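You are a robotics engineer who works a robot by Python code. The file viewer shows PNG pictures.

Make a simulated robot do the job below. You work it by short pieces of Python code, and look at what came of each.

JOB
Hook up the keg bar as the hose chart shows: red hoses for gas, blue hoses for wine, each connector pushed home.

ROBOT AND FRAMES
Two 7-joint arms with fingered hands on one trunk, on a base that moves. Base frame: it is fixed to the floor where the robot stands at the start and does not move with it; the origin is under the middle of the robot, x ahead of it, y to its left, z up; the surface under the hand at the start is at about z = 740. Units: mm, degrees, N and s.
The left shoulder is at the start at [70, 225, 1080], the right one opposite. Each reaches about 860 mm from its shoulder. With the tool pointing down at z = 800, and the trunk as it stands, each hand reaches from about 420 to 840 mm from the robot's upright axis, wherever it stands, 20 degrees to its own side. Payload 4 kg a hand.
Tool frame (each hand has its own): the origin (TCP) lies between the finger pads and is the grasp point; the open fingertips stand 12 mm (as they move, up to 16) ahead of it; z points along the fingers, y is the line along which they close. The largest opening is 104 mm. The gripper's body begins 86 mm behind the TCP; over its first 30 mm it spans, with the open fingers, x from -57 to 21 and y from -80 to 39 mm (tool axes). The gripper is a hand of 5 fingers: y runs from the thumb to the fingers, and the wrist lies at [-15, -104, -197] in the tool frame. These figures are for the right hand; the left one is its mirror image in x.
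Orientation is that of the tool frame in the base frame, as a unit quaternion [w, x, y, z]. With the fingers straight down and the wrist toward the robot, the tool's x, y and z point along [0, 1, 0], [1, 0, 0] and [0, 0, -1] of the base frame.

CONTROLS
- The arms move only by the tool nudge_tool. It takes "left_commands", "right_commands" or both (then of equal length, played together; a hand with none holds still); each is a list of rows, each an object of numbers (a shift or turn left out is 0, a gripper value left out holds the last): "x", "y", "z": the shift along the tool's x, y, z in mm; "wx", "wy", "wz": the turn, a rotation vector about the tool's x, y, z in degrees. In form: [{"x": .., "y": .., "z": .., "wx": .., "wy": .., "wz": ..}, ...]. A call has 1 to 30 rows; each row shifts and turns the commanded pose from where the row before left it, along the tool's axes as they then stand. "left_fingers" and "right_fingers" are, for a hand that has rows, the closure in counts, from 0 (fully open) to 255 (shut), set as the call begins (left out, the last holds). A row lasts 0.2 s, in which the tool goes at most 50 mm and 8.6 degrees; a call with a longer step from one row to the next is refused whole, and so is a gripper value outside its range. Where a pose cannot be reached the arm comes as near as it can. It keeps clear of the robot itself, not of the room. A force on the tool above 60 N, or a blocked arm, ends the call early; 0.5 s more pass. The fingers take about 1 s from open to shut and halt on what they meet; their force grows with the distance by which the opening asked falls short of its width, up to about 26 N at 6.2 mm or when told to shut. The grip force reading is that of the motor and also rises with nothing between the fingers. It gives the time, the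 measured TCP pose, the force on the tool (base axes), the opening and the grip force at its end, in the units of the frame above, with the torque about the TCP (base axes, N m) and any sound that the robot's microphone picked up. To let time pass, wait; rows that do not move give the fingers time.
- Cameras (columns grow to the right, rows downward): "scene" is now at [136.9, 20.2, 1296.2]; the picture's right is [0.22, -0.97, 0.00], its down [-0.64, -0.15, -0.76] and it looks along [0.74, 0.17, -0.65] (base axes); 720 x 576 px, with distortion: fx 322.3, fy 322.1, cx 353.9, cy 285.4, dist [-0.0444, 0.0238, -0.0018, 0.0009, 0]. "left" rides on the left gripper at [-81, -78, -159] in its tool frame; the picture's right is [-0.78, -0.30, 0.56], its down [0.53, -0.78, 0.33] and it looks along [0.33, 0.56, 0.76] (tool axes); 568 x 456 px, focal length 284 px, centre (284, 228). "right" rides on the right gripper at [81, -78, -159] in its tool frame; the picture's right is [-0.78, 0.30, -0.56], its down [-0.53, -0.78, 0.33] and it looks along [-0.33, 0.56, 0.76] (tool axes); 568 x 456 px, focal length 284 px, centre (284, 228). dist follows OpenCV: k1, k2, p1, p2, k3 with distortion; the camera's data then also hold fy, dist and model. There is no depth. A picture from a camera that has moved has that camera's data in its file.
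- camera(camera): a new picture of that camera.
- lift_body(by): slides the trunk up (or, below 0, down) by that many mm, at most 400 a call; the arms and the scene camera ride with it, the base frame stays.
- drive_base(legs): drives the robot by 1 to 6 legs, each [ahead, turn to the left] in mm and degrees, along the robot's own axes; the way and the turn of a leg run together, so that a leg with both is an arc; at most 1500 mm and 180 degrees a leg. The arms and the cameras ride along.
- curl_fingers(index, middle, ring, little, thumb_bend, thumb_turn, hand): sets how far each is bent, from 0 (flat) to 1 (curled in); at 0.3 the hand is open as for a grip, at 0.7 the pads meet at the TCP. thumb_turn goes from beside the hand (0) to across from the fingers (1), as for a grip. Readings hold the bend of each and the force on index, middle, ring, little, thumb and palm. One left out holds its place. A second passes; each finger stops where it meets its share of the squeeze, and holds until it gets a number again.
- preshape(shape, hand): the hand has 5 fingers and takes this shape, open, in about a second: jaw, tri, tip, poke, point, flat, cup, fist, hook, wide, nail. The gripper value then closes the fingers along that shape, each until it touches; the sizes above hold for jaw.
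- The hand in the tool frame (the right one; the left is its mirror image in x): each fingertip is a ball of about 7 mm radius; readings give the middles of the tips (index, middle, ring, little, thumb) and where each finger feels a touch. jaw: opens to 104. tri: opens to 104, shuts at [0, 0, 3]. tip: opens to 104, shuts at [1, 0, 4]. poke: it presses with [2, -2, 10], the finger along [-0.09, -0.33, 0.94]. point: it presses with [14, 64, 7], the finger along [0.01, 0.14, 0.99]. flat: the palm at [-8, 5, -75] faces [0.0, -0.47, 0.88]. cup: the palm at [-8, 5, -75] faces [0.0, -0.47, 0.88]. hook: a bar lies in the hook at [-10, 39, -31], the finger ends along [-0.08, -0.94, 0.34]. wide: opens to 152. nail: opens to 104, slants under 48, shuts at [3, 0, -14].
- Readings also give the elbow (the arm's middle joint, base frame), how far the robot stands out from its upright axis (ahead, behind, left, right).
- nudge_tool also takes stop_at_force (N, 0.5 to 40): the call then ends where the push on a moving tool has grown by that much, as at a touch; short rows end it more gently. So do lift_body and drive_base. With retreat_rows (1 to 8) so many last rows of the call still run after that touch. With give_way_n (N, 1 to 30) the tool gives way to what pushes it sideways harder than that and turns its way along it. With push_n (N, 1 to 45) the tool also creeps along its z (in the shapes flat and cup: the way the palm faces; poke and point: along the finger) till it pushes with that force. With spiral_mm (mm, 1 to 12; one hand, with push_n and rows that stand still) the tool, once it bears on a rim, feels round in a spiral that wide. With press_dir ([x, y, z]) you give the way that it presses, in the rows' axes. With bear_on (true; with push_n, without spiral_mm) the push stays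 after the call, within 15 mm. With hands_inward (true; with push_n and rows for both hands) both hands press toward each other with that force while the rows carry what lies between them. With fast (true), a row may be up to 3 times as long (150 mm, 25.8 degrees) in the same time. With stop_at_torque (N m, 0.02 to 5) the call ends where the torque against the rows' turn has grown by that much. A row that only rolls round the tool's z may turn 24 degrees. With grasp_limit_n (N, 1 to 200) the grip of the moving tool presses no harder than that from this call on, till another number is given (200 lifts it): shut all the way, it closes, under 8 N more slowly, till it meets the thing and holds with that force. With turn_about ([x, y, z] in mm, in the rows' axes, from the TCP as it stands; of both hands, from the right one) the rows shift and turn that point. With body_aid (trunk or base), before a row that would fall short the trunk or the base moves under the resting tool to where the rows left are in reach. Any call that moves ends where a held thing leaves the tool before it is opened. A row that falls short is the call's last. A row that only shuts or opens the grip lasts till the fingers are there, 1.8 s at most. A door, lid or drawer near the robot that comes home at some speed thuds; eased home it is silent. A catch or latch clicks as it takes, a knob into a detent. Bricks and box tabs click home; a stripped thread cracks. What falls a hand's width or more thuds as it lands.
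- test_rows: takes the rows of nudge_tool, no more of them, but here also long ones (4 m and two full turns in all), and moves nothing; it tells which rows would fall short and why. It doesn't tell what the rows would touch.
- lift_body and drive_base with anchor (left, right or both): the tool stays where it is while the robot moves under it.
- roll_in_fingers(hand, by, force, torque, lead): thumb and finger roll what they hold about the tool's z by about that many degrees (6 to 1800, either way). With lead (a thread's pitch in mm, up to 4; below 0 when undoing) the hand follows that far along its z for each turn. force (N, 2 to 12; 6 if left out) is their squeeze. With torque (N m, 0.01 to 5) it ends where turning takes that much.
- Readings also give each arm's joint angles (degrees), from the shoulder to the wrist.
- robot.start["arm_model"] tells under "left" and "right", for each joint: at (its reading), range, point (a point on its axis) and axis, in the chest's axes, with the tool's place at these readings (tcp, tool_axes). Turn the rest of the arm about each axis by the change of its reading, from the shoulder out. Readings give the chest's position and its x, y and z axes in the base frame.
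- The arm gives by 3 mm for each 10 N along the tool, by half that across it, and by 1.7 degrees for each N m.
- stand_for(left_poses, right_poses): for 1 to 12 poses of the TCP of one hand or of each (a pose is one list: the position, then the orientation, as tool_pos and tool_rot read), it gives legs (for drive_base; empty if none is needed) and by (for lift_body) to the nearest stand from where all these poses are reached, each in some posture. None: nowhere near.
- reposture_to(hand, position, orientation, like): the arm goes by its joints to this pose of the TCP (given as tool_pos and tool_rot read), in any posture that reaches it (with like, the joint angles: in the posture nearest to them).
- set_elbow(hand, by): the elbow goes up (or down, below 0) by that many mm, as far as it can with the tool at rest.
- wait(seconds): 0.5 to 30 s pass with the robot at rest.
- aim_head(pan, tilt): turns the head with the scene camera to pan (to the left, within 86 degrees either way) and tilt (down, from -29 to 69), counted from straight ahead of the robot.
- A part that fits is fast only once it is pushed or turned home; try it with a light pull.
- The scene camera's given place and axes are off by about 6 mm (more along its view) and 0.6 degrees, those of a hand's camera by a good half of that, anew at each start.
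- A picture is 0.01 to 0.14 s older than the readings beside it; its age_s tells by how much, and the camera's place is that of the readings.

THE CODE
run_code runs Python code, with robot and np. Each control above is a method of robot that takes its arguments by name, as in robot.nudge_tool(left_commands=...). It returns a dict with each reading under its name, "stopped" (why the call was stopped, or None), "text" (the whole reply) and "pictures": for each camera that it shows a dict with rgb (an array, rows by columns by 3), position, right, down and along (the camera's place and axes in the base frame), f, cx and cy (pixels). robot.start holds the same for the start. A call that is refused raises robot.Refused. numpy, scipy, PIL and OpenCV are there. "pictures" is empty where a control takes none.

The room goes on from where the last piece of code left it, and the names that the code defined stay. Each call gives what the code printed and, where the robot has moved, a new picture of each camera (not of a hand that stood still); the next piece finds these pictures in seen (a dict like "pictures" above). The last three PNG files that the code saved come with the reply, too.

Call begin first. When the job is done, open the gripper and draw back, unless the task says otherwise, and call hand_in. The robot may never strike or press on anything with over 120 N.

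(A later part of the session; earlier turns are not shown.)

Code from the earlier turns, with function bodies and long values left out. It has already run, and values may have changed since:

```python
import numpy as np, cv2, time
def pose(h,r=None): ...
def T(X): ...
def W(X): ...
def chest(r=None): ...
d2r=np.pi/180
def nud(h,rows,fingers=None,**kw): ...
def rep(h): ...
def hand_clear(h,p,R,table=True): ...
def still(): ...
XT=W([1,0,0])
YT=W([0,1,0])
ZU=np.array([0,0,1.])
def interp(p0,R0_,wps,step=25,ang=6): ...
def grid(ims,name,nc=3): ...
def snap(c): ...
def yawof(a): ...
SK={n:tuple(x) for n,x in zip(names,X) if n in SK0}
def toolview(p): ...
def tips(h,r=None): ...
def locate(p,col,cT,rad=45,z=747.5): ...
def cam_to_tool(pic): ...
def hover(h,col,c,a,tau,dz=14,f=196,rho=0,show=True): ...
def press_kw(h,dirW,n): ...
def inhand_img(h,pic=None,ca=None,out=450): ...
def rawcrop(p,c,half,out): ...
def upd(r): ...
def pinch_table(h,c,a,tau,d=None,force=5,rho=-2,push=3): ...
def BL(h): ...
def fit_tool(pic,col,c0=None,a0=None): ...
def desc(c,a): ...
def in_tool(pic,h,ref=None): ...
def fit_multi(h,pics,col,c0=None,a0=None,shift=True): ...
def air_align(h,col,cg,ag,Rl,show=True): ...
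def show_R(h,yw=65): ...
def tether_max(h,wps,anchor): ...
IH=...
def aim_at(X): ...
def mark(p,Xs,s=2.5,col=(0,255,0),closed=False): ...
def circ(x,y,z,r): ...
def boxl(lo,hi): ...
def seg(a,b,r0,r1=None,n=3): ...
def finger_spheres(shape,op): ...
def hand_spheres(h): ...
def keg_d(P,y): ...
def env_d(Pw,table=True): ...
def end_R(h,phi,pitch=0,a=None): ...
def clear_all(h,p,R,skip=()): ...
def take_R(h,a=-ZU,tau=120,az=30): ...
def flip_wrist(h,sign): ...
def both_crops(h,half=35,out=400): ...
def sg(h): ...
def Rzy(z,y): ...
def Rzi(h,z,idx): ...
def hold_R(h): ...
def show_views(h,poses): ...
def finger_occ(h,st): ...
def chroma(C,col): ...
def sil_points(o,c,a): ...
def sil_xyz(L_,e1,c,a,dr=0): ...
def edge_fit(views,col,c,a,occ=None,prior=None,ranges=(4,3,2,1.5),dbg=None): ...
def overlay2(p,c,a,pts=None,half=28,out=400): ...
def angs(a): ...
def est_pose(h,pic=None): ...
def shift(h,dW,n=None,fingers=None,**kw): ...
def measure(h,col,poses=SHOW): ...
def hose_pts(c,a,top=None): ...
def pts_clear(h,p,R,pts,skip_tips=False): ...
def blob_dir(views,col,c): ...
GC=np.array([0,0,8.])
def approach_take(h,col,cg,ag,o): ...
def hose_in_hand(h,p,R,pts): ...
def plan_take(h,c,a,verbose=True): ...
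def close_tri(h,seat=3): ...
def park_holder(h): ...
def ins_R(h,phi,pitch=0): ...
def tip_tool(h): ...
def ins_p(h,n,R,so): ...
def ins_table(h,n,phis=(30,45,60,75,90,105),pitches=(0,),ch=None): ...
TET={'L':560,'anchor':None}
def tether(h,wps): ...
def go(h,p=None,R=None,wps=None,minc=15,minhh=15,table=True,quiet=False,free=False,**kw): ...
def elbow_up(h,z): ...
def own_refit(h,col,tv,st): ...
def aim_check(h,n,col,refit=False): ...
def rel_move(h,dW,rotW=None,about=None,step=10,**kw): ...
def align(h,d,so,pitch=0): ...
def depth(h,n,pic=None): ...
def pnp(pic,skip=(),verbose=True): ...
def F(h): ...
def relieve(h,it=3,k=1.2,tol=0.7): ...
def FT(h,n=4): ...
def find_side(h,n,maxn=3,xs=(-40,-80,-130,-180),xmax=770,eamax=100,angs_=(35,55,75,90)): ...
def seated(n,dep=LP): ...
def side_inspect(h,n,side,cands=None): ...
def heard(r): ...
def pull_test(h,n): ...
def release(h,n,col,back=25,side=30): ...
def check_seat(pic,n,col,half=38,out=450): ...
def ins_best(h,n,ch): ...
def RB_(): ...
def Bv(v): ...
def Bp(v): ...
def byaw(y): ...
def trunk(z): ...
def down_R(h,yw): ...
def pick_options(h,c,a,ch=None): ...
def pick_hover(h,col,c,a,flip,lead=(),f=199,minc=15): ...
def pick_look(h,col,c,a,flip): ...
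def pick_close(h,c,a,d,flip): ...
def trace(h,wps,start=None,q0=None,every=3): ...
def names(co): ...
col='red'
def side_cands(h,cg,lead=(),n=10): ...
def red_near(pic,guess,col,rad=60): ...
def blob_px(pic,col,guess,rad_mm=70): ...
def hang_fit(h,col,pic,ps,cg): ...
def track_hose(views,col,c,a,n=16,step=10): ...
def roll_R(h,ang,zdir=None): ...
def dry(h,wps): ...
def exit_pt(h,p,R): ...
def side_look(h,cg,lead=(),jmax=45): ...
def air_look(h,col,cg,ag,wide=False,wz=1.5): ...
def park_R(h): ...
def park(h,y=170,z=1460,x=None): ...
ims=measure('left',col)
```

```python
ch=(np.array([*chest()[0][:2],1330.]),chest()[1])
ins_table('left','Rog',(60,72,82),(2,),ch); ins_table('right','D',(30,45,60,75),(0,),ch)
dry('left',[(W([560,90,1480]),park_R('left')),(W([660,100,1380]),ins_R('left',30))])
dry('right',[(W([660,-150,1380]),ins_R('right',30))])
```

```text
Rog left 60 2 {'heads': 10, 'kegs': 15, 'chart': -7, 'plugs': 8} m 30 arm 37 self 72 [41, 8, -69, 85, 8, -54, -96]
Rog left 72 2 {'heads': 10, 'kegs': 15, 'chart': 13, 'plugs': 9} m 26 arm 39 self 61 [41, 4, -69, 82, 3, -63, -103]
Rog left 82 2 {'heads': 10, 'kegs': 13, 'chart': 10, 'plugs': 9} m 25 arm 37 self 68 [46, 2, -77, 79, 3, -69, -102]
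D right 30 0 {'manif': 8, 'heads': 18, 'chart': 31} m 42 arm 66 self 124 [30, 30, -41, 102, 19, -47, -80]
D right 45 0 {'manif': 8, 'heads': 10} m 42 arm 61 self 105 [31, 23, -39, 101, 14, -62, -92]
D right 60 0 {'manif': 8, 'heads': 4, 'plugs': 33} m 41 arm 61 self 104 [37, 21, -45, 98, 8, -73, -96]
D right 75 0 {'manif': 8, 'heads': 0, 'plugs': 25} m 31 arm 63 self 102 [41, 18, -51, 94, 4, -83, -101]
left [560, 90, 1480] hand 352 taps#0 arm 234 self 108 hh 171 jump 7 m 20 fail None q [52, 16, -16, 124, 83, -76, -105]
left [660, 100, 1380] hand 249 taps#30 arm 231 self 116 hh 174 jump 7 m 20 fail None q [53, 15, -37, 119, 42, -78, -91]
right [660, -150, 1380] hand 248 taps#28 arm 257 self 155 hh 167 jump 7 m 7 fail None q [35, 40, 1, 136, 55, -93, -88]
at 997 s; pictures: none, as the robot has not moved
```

```python
go('left',wps=[(W([560,90,1480]),park_R('left')),(W([660,100,1380]),ins_R('left',30))],step=25,ang=7,quiet=True)
go('right',W([670,-150,1380]),ins_R('right',30),step=25,ang=7,quiet=True)
elbow_up('left',1330); elbow_up('right',1330)
trunk(1330); rep('left'); rep('right')
upd(robot.aim_head(pan=-10,tilt=45))
h='left'; n='Rog'; R=ins_R(h,76,2); p=ins_p(h,n,R,45)
dry('left',[(p+ZU*230,R),(p+ZU*130,R),(p,R)])
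dry('right',[(W([690,-180,1180]),ins_R('right',30))])
```

```text
left T [ 658.7   99.8 1379.7] F [-0.2 -1.2 -0.3] gap 4.7 ff [5.6, 4.8, 0.1, 0.0, 8.0, 0.0] q [70, 29, -57, 119, 48, -62, -74] elbT [ 363.3  438.  1327.1]
right T [ 670.3 -153.1 1381.6] F [ 0.3  0.1 -0.4] gap 5.1 ff [2.1, 5.5, 0.0, 0.0, 6.3, 0.0] q [42, 66, -18, 134, 62, -68, -75] elbT [ 384.6 -473.1 1327.9]
left T [ 658.7  100.1 1292.9] F [-0.7  0.2 -0.6] gap 4.7 ff [5.5, 4.9, 0.0, 0.0, 7.9, 0.1] q [70, 29, -57, 119, 48, -62, -74] elbT [ 363.2  437.6 1240. ]
right T [ 669.5 -151.7 1291.8] F [ 0.5  0.6 -0.1] gap 5.1 ff [2.1, 5.5, 0.0, 0.0, 6.2, 0.1] q [42, 67, -18, 134, 63, -67, -75] elbT [ 382.3 -475.3 1239.9]
left [661, 38, 1192] hand 129 taps#22 arm 214 self 127 hh 104 jump 4 m 25 fail None q [77, 8, -79, 107, 35, -90, -88]
left [661, 38, 1092] hand 73 chart#9 arm 159 self 115 hh 110 jump 3 m 26 fail None q [65, 9, -84, 103, 22, -83, -88]
left [661, 38, 962] hand 6 chart#4 arm 45 self 90 hh 149 jump 3 m 31 fail None q [51, 8, -88, 91, 7, -70, -87]
right [690, -180, 1180] hand 75 plugs#28 arm 252 self 217 hh 150 jump 6 m 10 fail None q [18, 76, -20, 131, 50, -41, -74]
at 1008 s; pictures: scene, right, left
```

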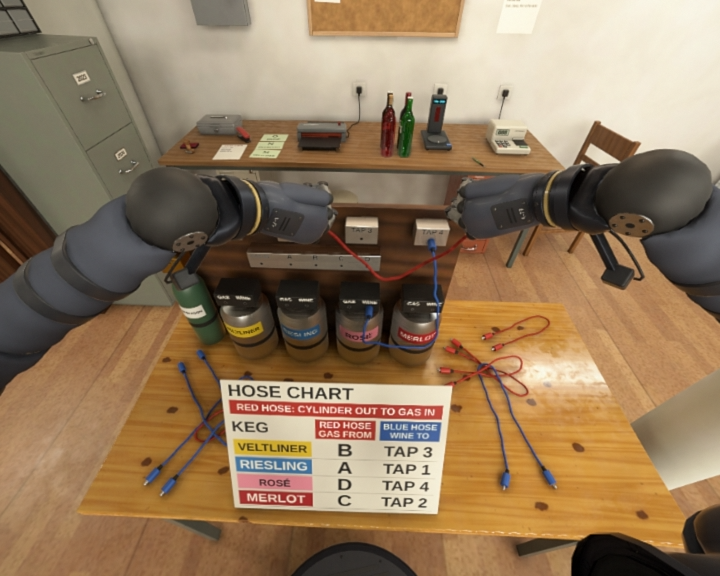

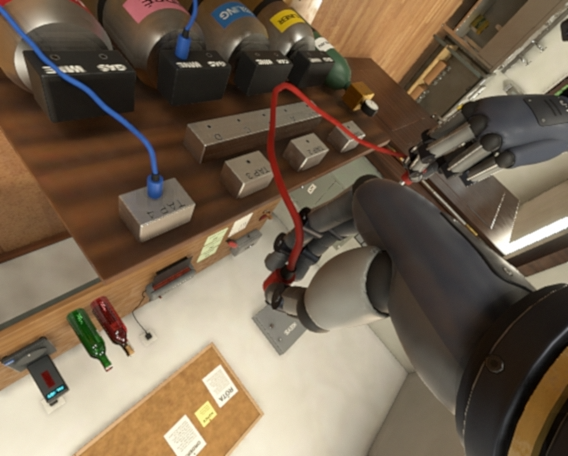

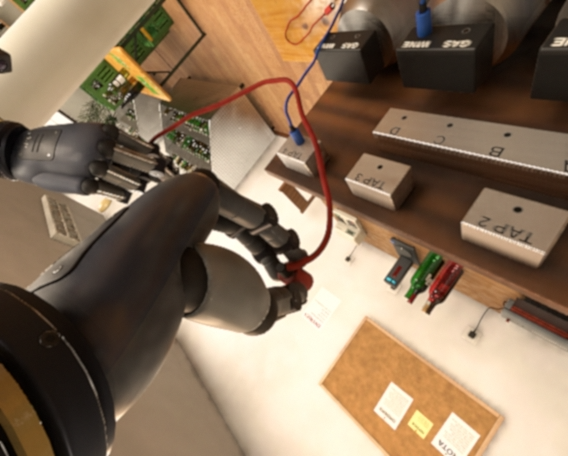

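```python
def keg_path(h,n,phis=(68,72,76,80,84),so=24):
    best=None
    for phi in phis:
        R=ins_R(h,phi,2); wps=[(ins_p(h,n,R,so+14)+ZU*130,R),(ins_p(h,n,R,so+2)+ZU*50,R),(ins_p(h,n,R,so),R)]
        cl=min(hand_clear(h,p_,R_)[0] for p_,R_ in interp(*wps[0],wps[1:],step=10))
        if best is None or cl>best[0]: best=(cl,phi,wps)
    print('keg path phi',best[1],'clear %.0f'%best[0]); return best[2]
wps=keg_path(h,n)
go('left',wps[0][0]+ZU*100,wps[0][1],step=25,ang=7,quiet=True)
go('right',W([675,-165,1160]),ins_R('right',30),step=25,ang=7,quiet=True)
elbow_up('left',1230)
go('left',wps=wps,minc=10,step=18)
d,J=aim_check(h,n,col,refit=True); grid([J],'a.png')
```

```text
keg path phi 76 clear 15
left T [682.9  38.5 961.3] F [-0.3 -0.4 -0.6] gap 4.7 ff [6.5, 5.1, 0.1, 0.0, 8.0, 0.1] q [61, 7, -99, 87, 14, -65, -78] elbT [ 399.4  314.5 1169.4]
own refit dc [-0.1  0.2 -0.1] ax 5.8 ay -4.3 (was ax 7.0 ay -4.5) {'n': [15], 'rms': 0.11, 'sd': [0.2, 0.2, 0.4, 0.6, 0.8]}
hole score 0.94 seen offset (right,up) -0.1 -1.4 | tip->hole T [24.5  0.1 -0.2] | axis yaw 0.9 pitch up -2.6
at 1015 s; pictures: scene, right, left, a.png
```

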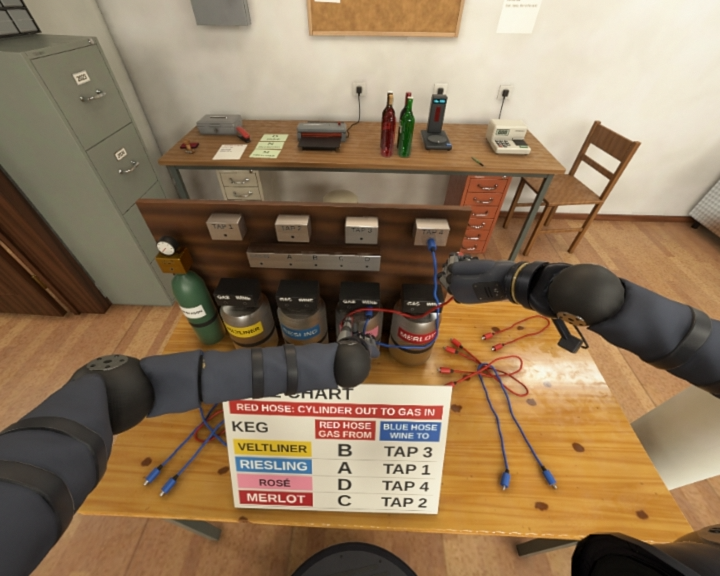

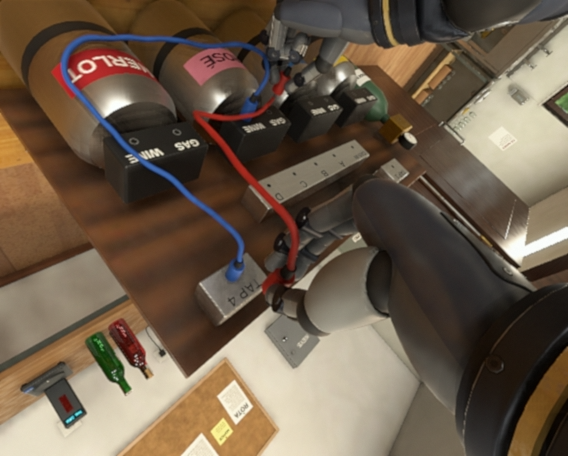

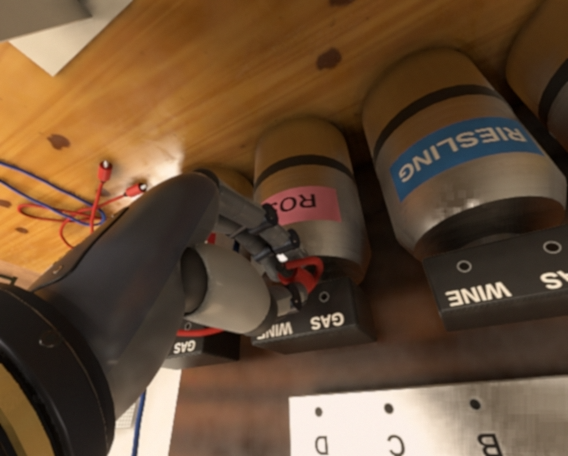

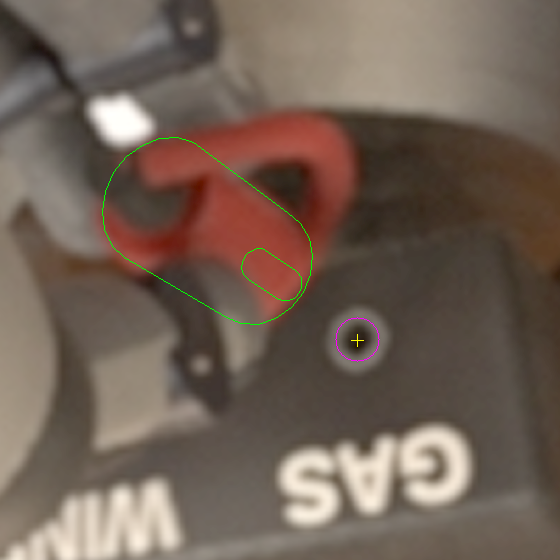

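```python
pr=snap('right'); ps=snap('scene'); p,R=pose('left'); c=p+R@IH['left'][0]
i1=rawcrop(pr,c,90,700); i2=rawcrop(ps,c,90,700)
grid([(255*(i1/255.)**0.75).astype(np.uint8),(255*(i2/255.)**0.75).astype(np.uint8)],'a.png')
```

```text
at 1015 s; pictures: a.png
```

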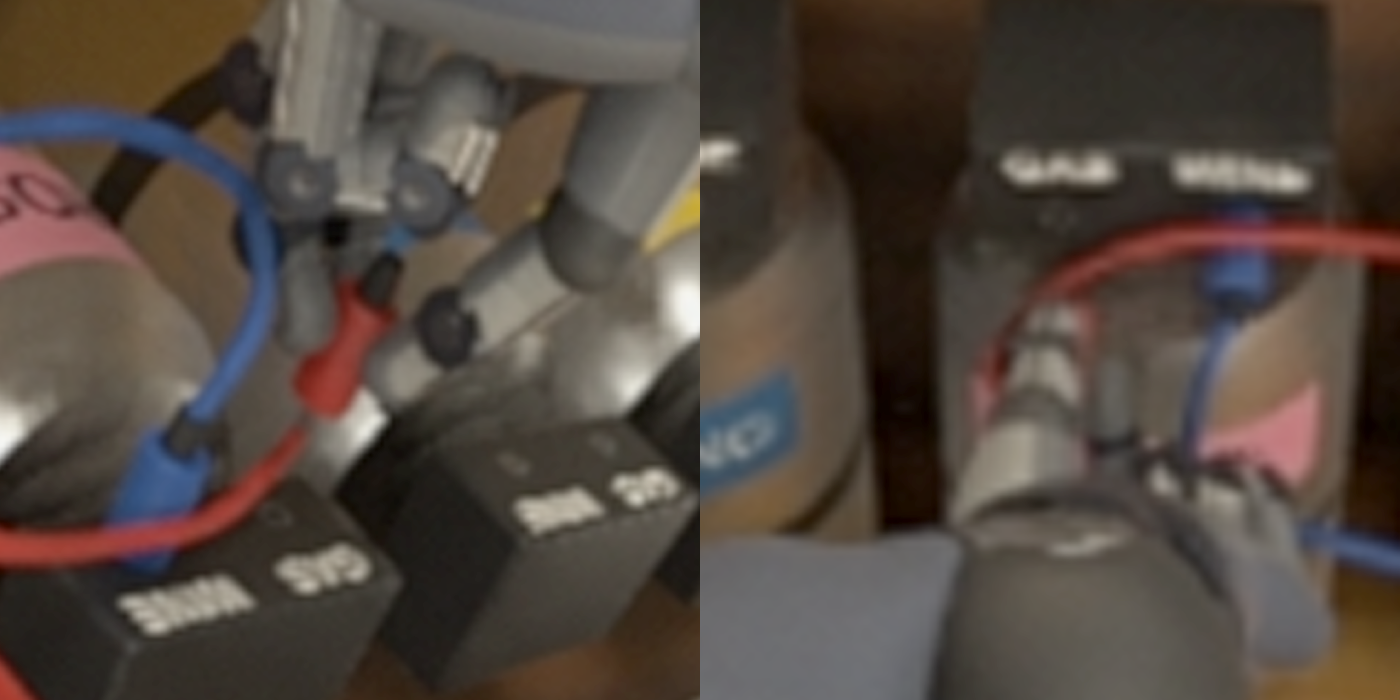

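```python
go('left',wps=wps[::-1][1:],minc=10,step=18,quiet=True)
for x_,y_,z_ in((600,-150,1120),(590,-170,1120),(610,-130,1110)):
    dry('right',[(W([x_,y_,z_]),ins_R('right',30))]); 
    dry('right',[(W([x_,y_,z_]),Rzi('right',W([1,.7,-.2]),-ZU))])
```

```text
right [600, -150, 1120] hand 90 plugs#22 arm 208 self 175 hh 77 jump 7 m 2 fail 3 q [-6, 70, -10, 142, 29, -44, -64]
right [600, -150, 1120] hand 85 plugs#22 arm 199 self 228 hh 93 jump 19 m 11 fail None q [-35, 103, -6, 119, 40, 39, -57]
right [590, -170, 1120] hand 91 chart#32 arm 215 self 177 hh 91 jump 11 m 1 fail 3 q [-18, 73, 1, 143, 29, -40, -63]
right [590, -170, 1120] hand 87 plugs#22 arm 215 self 230 hh 106 jump 23 m 11 fail None q [-8, 98, -31, 119, 30, 40, -49]
right [610, -130, 1110] hand 86 chart#9 arm 186 self 156 hh 49 jump 6 m 1 fail None q [1, 64, -21, 143, 21, -48, -63]
right [610, -130, 1110] hand 83 plugs#22 arm 177 self 219 hh 72 jump 31 m 11 fail None q [-50, 111, 4, 118, 54, 43, -68]
at 1018 s; pictures: scene, left
```

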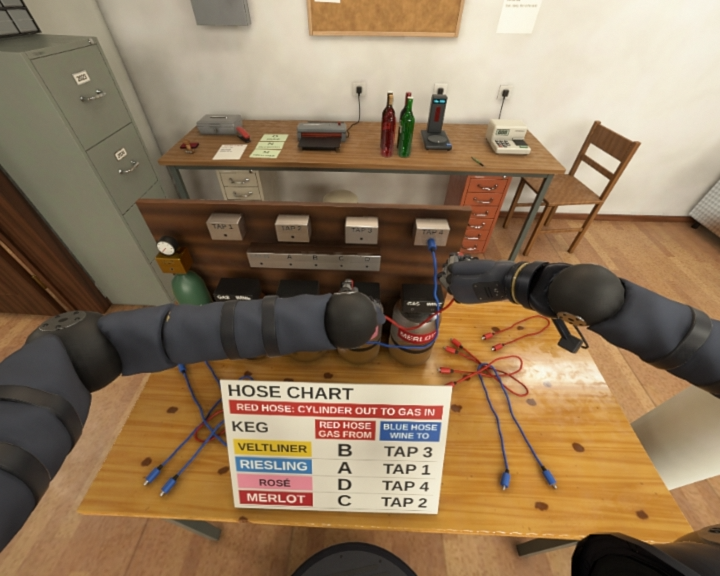

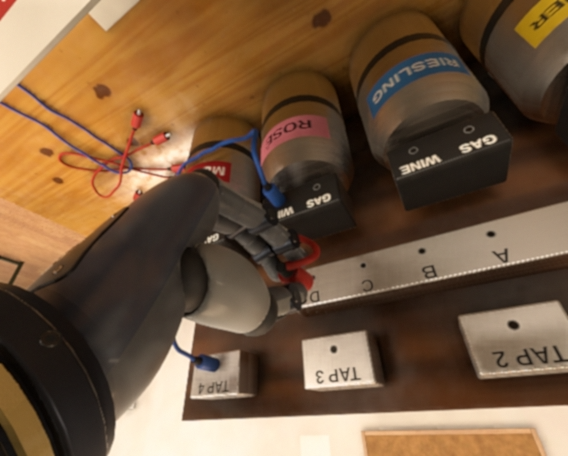

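```python
go('left',W([670,70,1150]),ins_R('left',45),step=25,ang=7,quiet=True)
go('right',W([680,-110,1170]),ins_R('right',30),step=25,ang=7,quiet=True)
go('left',W([660,150,1130]),ins_R('left',30),step=25,ang=7,quiet=True)
go('right',W([690,-20,1150]),ins_R('right',30),step=25,ang=7,quiet=True)
go('left',W([660,215,1075]),ins_R('left',30),step=25,ang=7,quiet=True)
h='right'; n='D'; R=ins_R(h,30)
go(h,wps=[(ins_p(h,n,R,60)+ZU*40,R),(ins_p(h,n,R,26),R)],minc=10,step=18)
d,J=aim_check(h,n,col,refit=True); pl=snap('left'); p,R=pose(h)
grid([J,rawcrop(pl,p,110,560),rawcrop(snap('scene'),p,150,560)],'a.png')
```

```text
right T [ 743.2    2.9 1036.5] F [ 0.6  0.7 -0.6] gap 6.4 ff [4.1, 5.1, 0.0, 0.0, 6.4, 0.0] q [28, 32, -44, 107, 15, -48, -75] elbT [ 398.  -332.1 1085.4]
own refit dc [0.5 0.3 0.1] ax -9.8 ay -5.0 (was ax -11.8 ay -6.2) {'n': [14], 'rms': 0.2, 'sd': [0.2, 0.3, 0.4, 1.1, 1.0]}
hole score 0.99 seen offset (right,up) -0.4 1.4 | tip->hole T [24.7 -0.5  3.5] | axis yaw 0.1 pitch up -2.4
at 1028 s; pictures: scene, right, left, a.png
```

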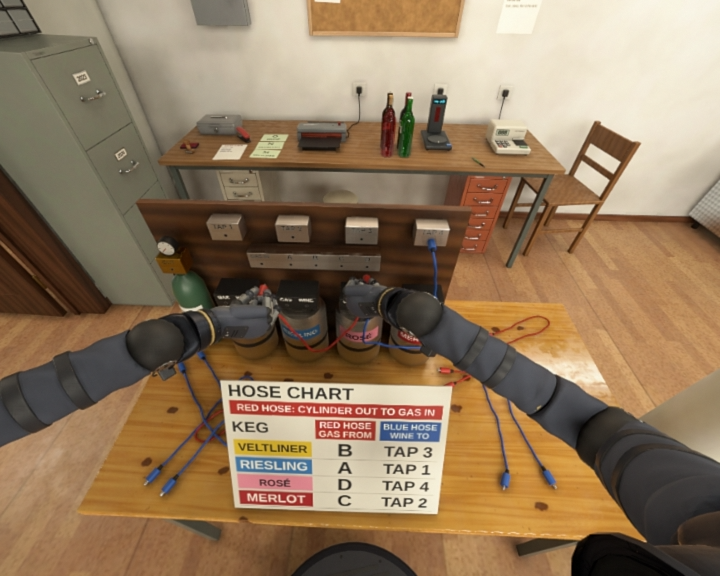

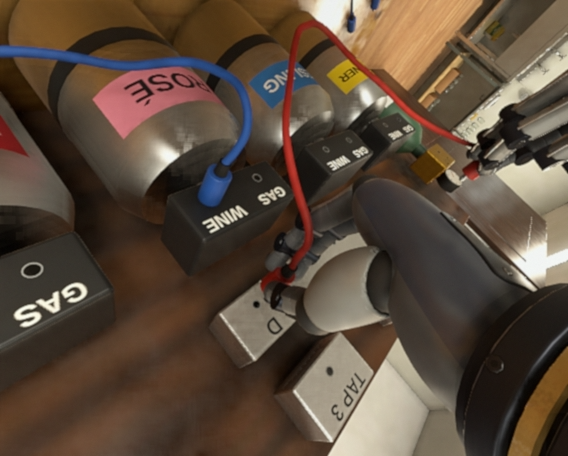

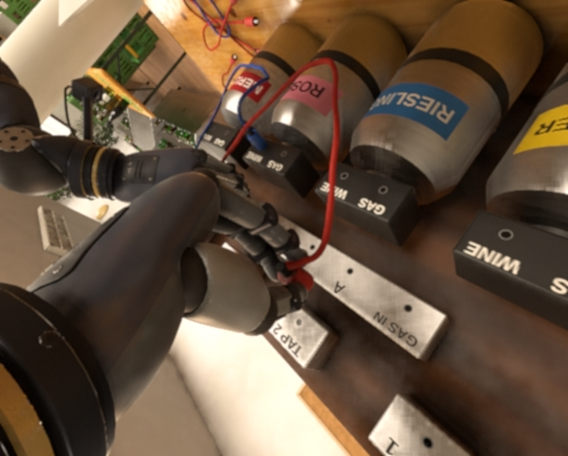

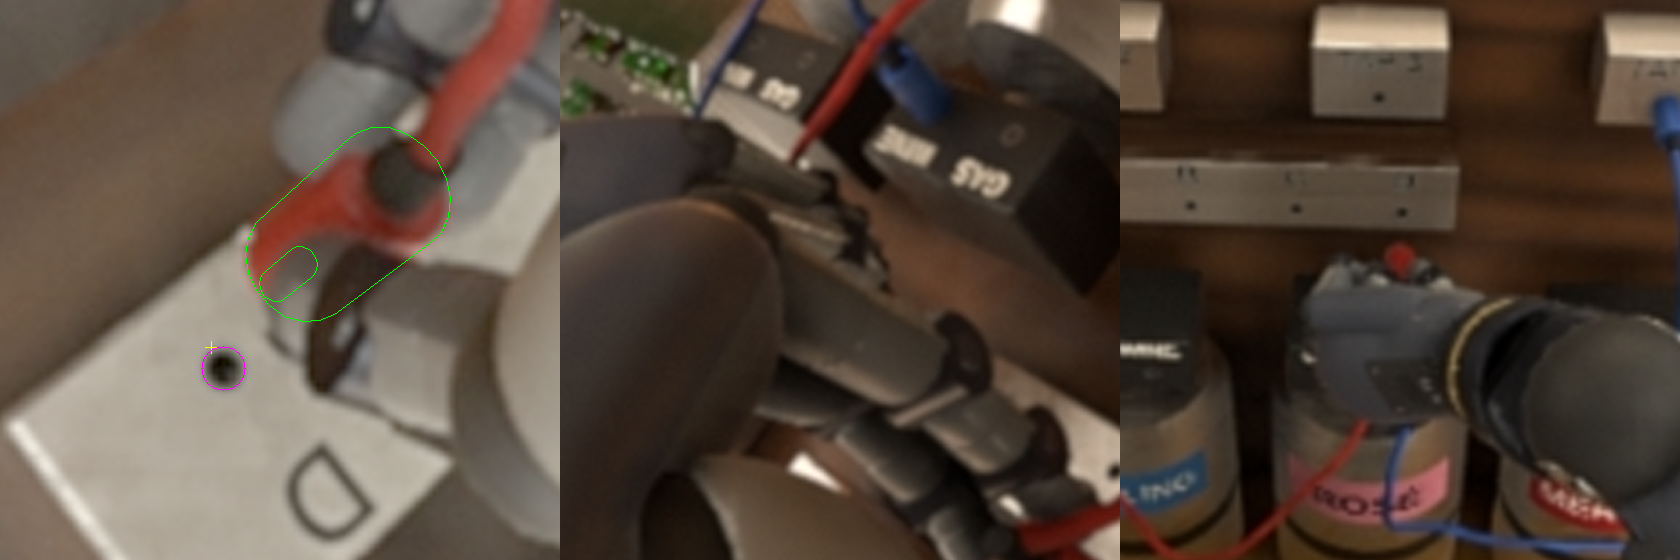

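```python
def touch_in(h,n,col,d,pitch=0):
    align(h,d,12,pitch); d,J=aim_check(h,n,col); align(h,d,3,pitch)
    nud(h,[{}],fingers=255,grasp_limit_n=12)
    r=shift(h,XT*10,n=10,stop_at_force=3); print('stopped',r['stopped'])
    r=nud(h,[{}]*8,**press_kw(h,XT,5)); dd=depth(h,n); return dd,J
dd,J=touch_in(h,n,col,d); p,R=pose(h)
grid([J,rawcrop(toolview(snap(h)),GC+[0,0,10],40,560)],'a.png')
```

```text
own refit dc [-0.  -0.2  0.1] ax -9.0 ay -4.7 (was ax -9.8 ay -5.0) {'n': [14], 'rms': 0.06, 'sd': [0.2, 0.2, 0.3, 0.7, 0.6]}
hole score 0.87 seen offset (right,up) 0.1 0.4 | tip->hole T [12.4 -0.3 -0.6] | axis yaw 0.1 pitch up 0.3
STOPPED: stopped in row 7 (right hand): the force on the tool changed by as much as was asked; the commanded pose now l
stopped stopped in row 7 (right hand): the force on the tool changed by as much as was asked; the commanded pose now lies on the row's line, as far along as the tool got
D tip rel hole [ 1.2 -0.5  1. ] F [-4.7  1.   0.2] gap 6.6 [6.0, 8.4, 0.1, 0.0, 11.0, 0.0]
at 1034 s; pictures: scene, right, a.png
```

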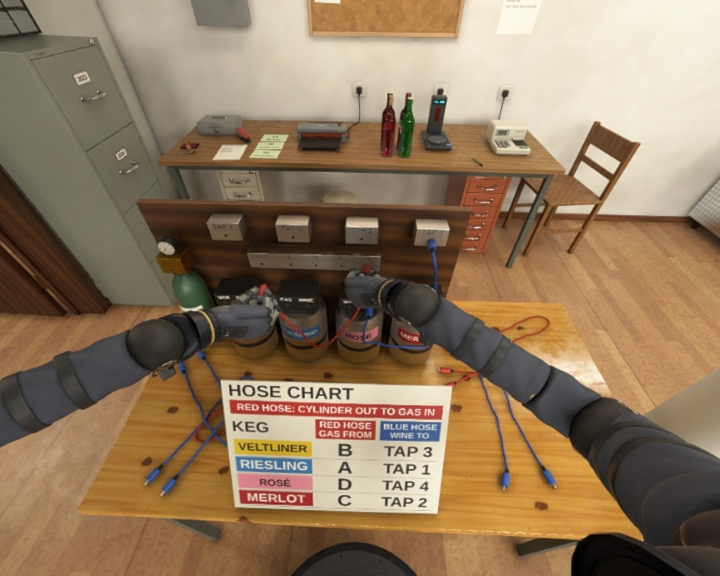

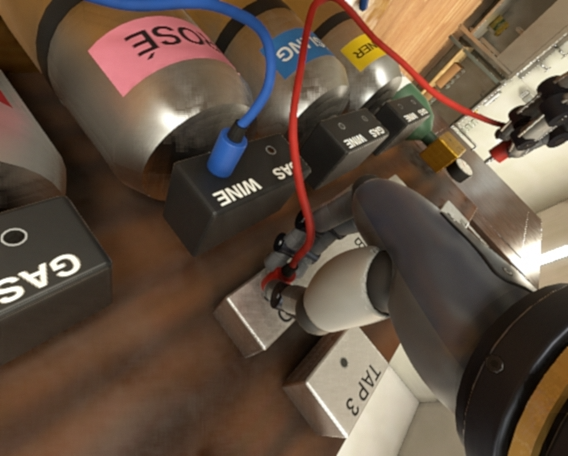

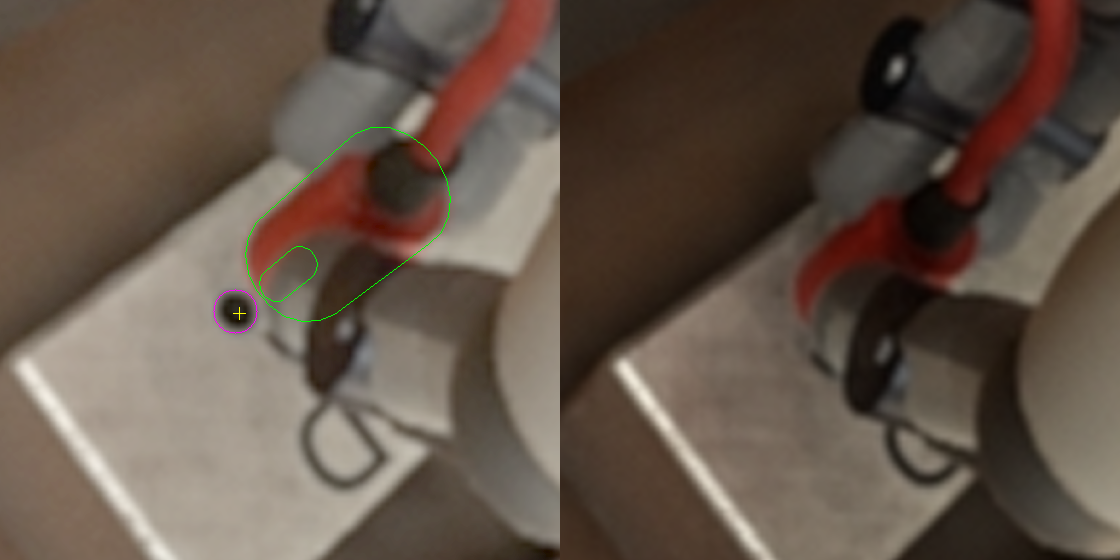

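```python
r=nud(h,[{}]*4,spiral_mm=3,**press_kw(h,XT,10)); print(r['text'][:600]); depth(h,n)
grid([rawcrop(toolview(snap(h)),GC+[0,0,10],40,560)],'a.png')
```

```text
t: 1050.7
left_tool_pos: [613.7, 326.5, 1074.8]
left_tool_rot: [-0.219, 0.736, -0.135, 0.626]
left_force: [-0.7, -0.3, -0.7]
left_mean force: [0.02, -0.07, -0.29]
left_torque: [0.0, 0.0, -0.01]
left_finger_gap: 4.6
left_grip_force: 6.7
left_shape: tri
left_bend: [0.67, 0.69, 1.0, 1.0, 0.68, 1.0]
left_finger forces: [6.2, 5.0, 0.0, 0.1, 7.6, 0.1]
left_fingertips: [[-11.0, 9.8, 4.8], [9.2, 8.8, 3.8], [25.5, -5.3, -64.9], [37.6, -6.1, -70.1], [1.4, -11.5, 2.9]]
left_touch: [[-7.3, 6.6, 3.9], [4.7, 6.3, 6.1], -, -, [0.3, -6.0, 2.9]]
left_joint angles: [54.4, 50.5, -76.7, 110.3, 34.2, -19.9, -77.7]
D tip rel hole [ 4.6 -0.9 -1.3] F [-8.2 -0.7  1.2] gap 6.8 [6.9, 9.7, 0.1, 0.0, 12.7, 0.0]
at 1051 s; pictures: scene, right, a.png
```

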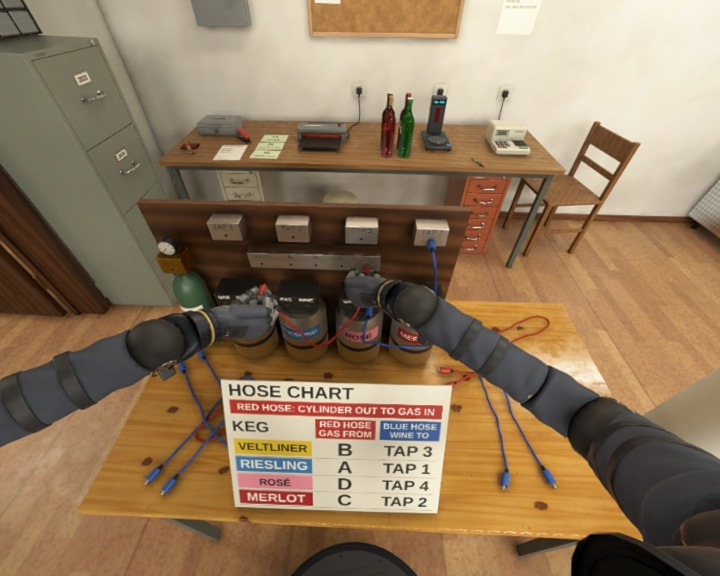

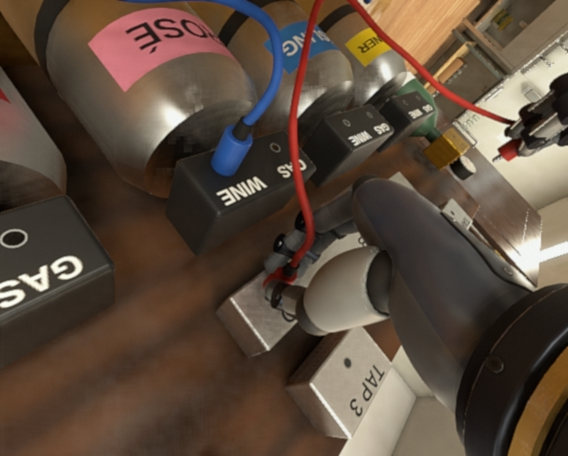

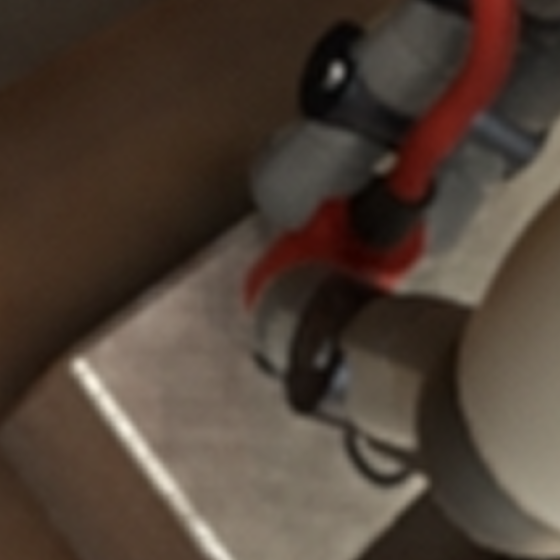

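```python
t=r['text']; print(t[t.find('right_tool_pos'):][-1500:])
pl=snap('left'); ps=snap('scene')
grid([rawcrop(pl,W(SK[n])-XT*15,45,560),rawcrop(ps,W(SK[n])-XT*15,45,560)],'a.png')
```

```text
right_tool_pos: [760.0, 135.3, 1036.1]
right_tool_rot: [0.631, -0.255, 0.723, -0.115]
right_force: [-8.0, -2.1, 1.2]
right_mean force: [-4.96, -0.66, 0.21]
right_torque: [0.03, -0.01, 0.01]
right_finger_gap: 6.8
right_grip_force: 12.0
right_shape: tri
right_bend: [0.69, 0.67, 1.0, 1.0, 0.68, 1.0]
right_finger forces: [6.9, 9.7, 0.1, 0.0, 12.7, 0.0]
right_fingertips: [[8.2, 7.3, 4.3], [-9.3, 12.1, 2.8], [-24.4, -4.1, -65.3], [-36.4, -5.7, -71.9], [0.9, -9.1, 2.2]]
right_touch: [[6.4, 6.9, 3.4], [-5.5, 8.2, 5.3], -, -, [-0.1, -4.2, 3.4]]
right_joint angles: [31.2, 31.5, -44.8, 100.2, 14.1, -42.0, -75.3]
right_elbow: [457.9, -252.4, 1095.6]
right joints allow a turn about the tool's z of: [110.0, -190.0]
the right tool went since the first touch: [3.4, 0.3, -1.7]
trunk travel left (down, up): [-827.0, 113.0]
robot x, y, heading: [99.4, 18.9, 22.2]
stands out: [676.0, 270.0, 539.0, 465.0]
chest position: [96.3, 16.4, 1331.2]
chest axes: [[0.9255, 0.3787, 0.0015], [-0.3787, 0.9255, -0.0001], [-0.0015, -0.0004, 1.0]]
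head pan, tilt: [-10.0, 45.0]
at 1051 s; pictures: a.png
```

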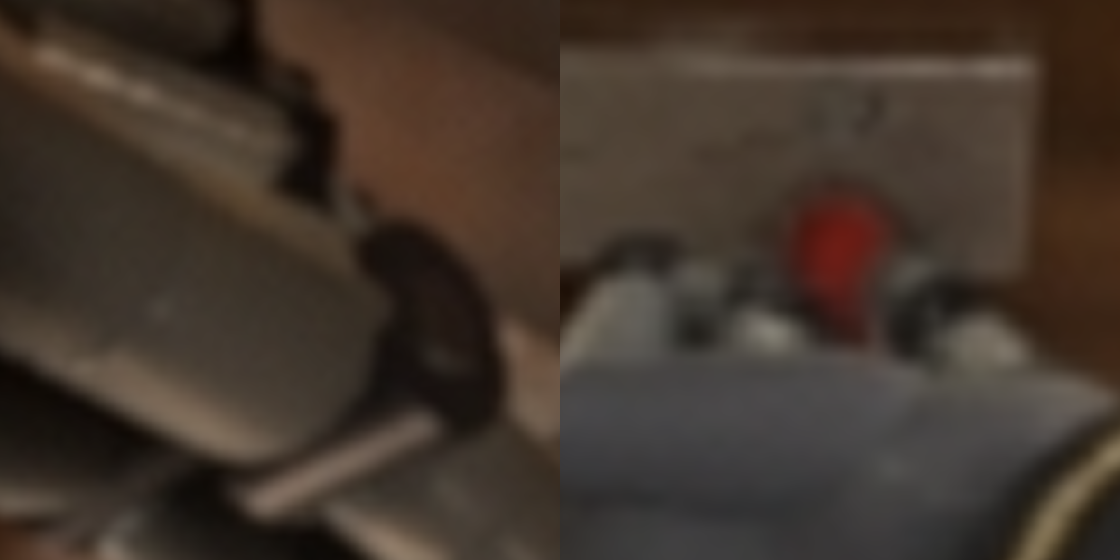

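```python
def feel_in(h,n,amp=2.5,keep=1.5):
    f=F(h); shift(h,XT*min(0,(f[0]+keep)/1.8),n=2); f=F(h)
    if f[0]<-keep-1.2: shift(h,XT*(f[0]+keep)/1.8,n=1); f=F(h)
    print('base',f); out=[]
    for ax in(YT,ZU):
        shift(h,ax*amp,n=2); f1=F(h); shift(h,-ax*2*amp,n=3); f2=F(h); shift(h,ax*amp,n=2); out.append((f1,f2)); print(f1,f2)
    return out
fo=feel_in(h,n); depth(h,n)
```

```text
base [-1.4 -0.7  2.6]
[-1.3 -2.8  2.8] [0.1 2.5 2.4]
[0.  0.  0.7] [-0.3 -0.7  5.1]
D tip rel hole [ 3.2 -0.6 -2.6] F [-0.1  0.   2. ] gap 6.7 [6.4, 10.0, 0.0, 0.0, 11.7, 0.1]
at 1061 s; pictures: scene
```

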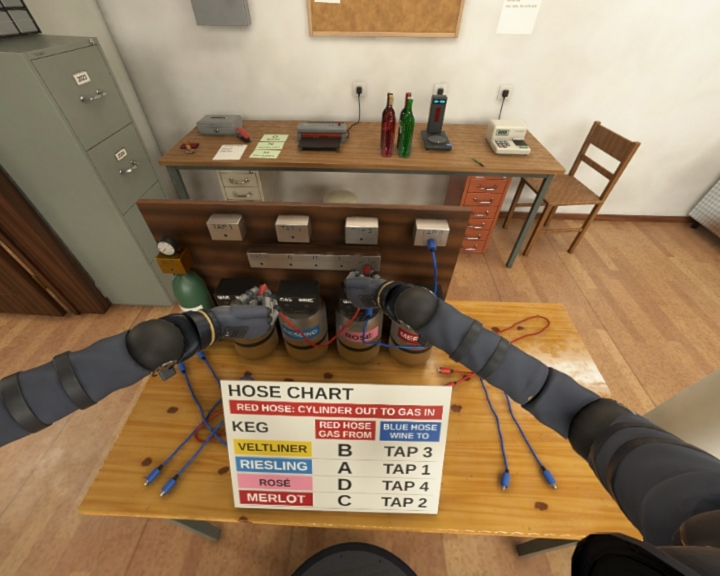

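```python
print(relieve(h,3)); pic=snap(h); c,a,inf,pts=own_refit(h,col,toolview(pic),pic['st']); print(c,angs(a),inf,'was',IH[h][0],angs(IH[h][1]))
p,R=est_pose(h,pic); print('axis',T(R@a)/d2r,'tip',T(p+R@(c+a*22)-W(SK[n])))
grid([overlay2(toolview(pic),c,a,pts,30,560)],'a.png')
```

```text
[-0.2 -0.   0.2]
[-1.9  0.7  8.4] ax -9.5 ay -4.5 {'n': [7], 'rms': 0.12, 'sd': [0.3, 0.3, 0.5, 0.8, 0.6]} was [-0.6  0.6  8.8] ax -9.8 ay -5.0
axis [57.3 -0.1  0.1] tip [ 4.1 -0.   0. ]
at 1064 s; pictures: scene, a.png
```

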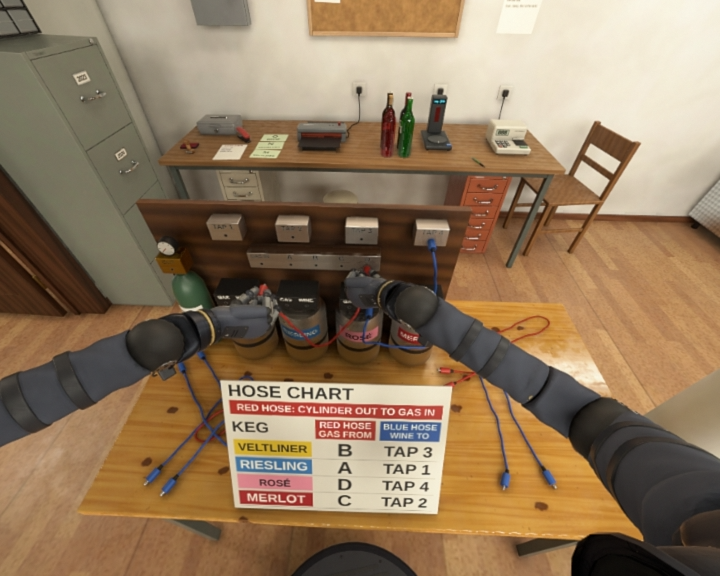

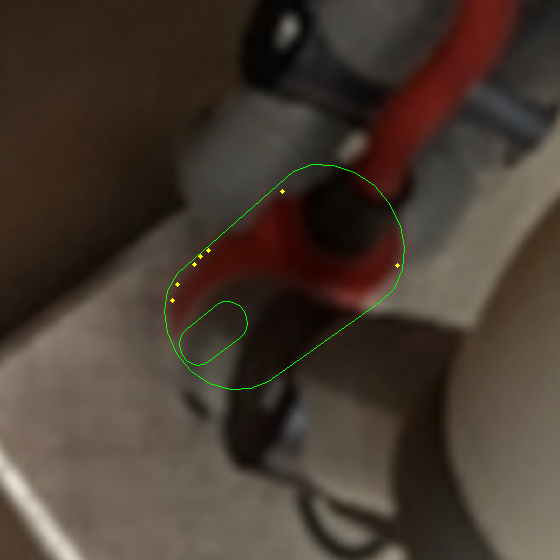

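```python
def push_home(h,n,N=20):
    nud(h,[{}]*2,fingers=255,grasp_limit_n=20)
    r=nud(h,[{}]*8,**press_kw(h,XT,N)); s=[l for l in r['text'].split('\n') if 'heard' in l]; print(s,r['stopped']); depth(h,n)
    return any('snap' in l for l in s)
def unload(h):
    for i in range(3):
        f=F(h)
        if f[0]>-2: break
        shift(h,XT*(f[0]+0.8)/1.9,n=3)
    return f
IH[h]=(c,a); ok=push_home(h,n); print(ok)
grid([rawcrop(toolview(snap(h)),GC+[0,0,10],40,560)],'a.png')
```

```text
[] None
D tip rel hole [ 6.   0.8 -0.1] F [-18.8  -1.7   2. ] gap 5.5 [9.4, 16.1, 0.0, 0.0, 25.5, 0.0]
False
at 1066 s; pictures: scene, left, a.png
```

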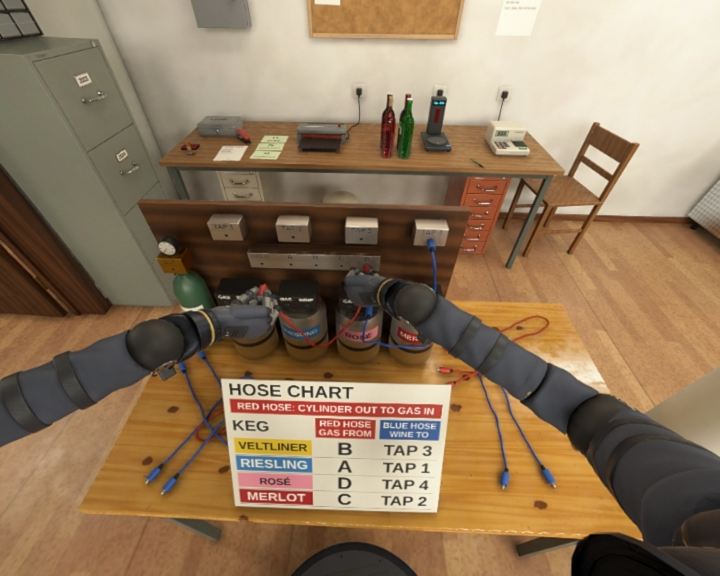

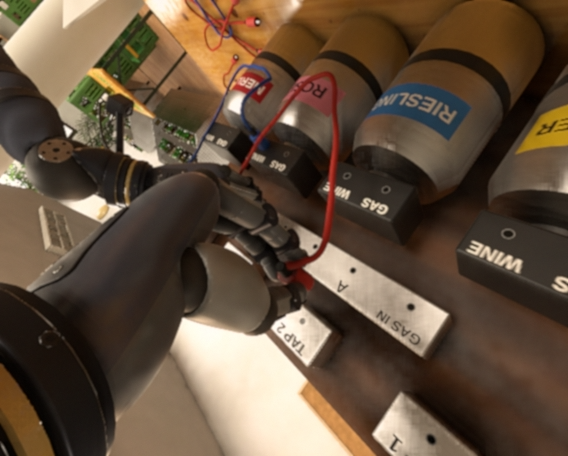

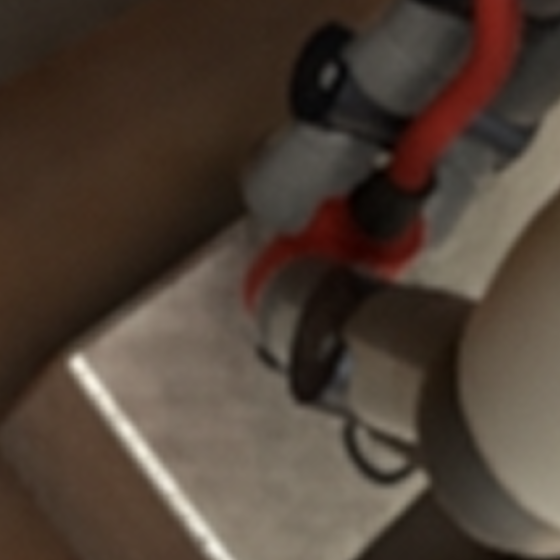

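```python
f=F(h); print(f); r=shift(h,W([0,f[1]*0.5,f[2]*0.5]),n=1); print(heard(r))
r=nud(h,[{}]*8,**press_kw(h,XT,24)); print(heard(r),r['stopped']); depth(h,n); print(tips(h)[[0,1,4]].tolist())
grid([rawcrop(toolview(snap(h)),GC+[0,0,10],40,560)],'a.png')
```

```text
[-19.6  -2.    2. ]
[]
>> heard: snap
['heard: snap'] None
D tip rel hole [ 9.8 -0.   1.2] F [-22.6  -2.8   2.1] gap 5.8 [9.6, 16.6, 0.0, 0.0, 25.4, 0.1]
[[9.9, 7.0, 3.0], [-8.2, 12.7, 3.4], [1.0, -8.5, 2.0]]
at 1069 s; pictures: scene, right, a.png
```

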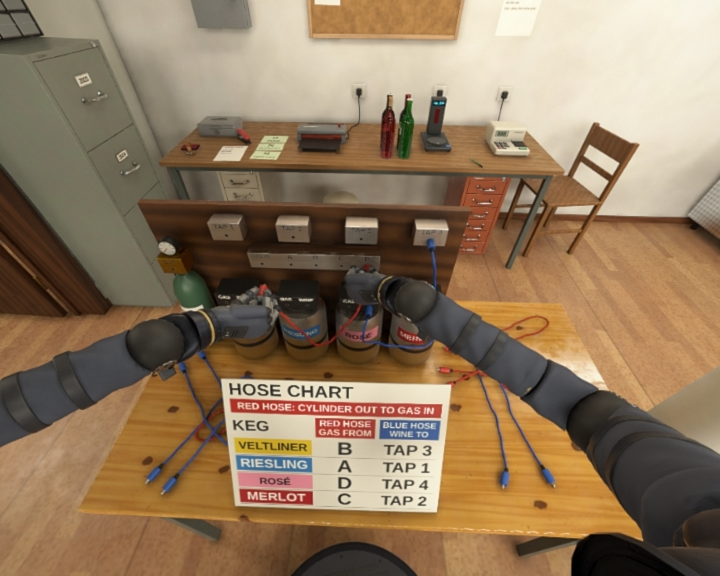

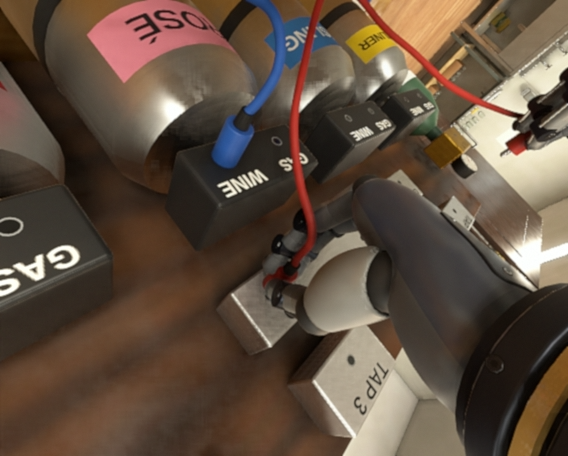

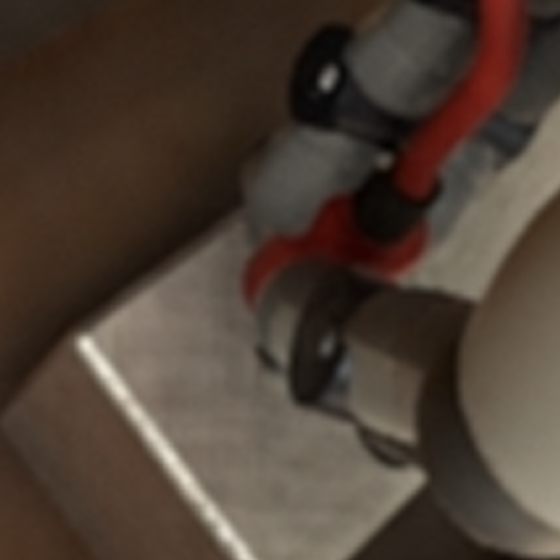

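```python
print(unload(h)); print('holds',pull_test(h,n)); r=release(h,n,col,back=25,side=30); print(r['stopped']); rep(h)
TET['anchor']=n; still()
grid([check_seat(snap(h),n,col)],'a.png')
```

```text
[-2.3  0.9  0.5]
pull [ 2.8 -0.1  0.2] after 3.6 mm
D tip rel hole [7.6 0.2 0.6] F [3.1 0.4 0. ] gap 5.2 [6.4, 8.2, 0.0, 0.0, 7.6, 0.0]
holds True
right T [ 750.2   15.6 1067.2] F [-0.3  0.5  0.6] gap 31.8 ff [0.0, 0.0, 0.0, 0.1, 0.1, 0.0] q [32, 31, -45, 107, 13, -50, -73] elbT [ 414.7 -323.6 1093.8]
None
right T [ 750.2   15.6 1067.2] F [-0.3  0.5  0.6] gap 31.8 ff [0.0, 0.0, 0.0, 0.1, 0.1, 0.0] q [32, 31, -45, 107, 13, -50, -73] elbT [ 414.7 -323.6 1093.8]
pnp ['T3', 'Vew', 'Riw'] shift T [-0.8  0.  -0.1] rot [-0.0, 0.05, -0.01] res 0.02
D gap to face 2.0 {'n': [37], 'rms': 0.08, 'sd': [0.5, 0.3, 0.1, 0.7, 0.4]}
at 1083 s; pictures: scene, right, left, a.png
```

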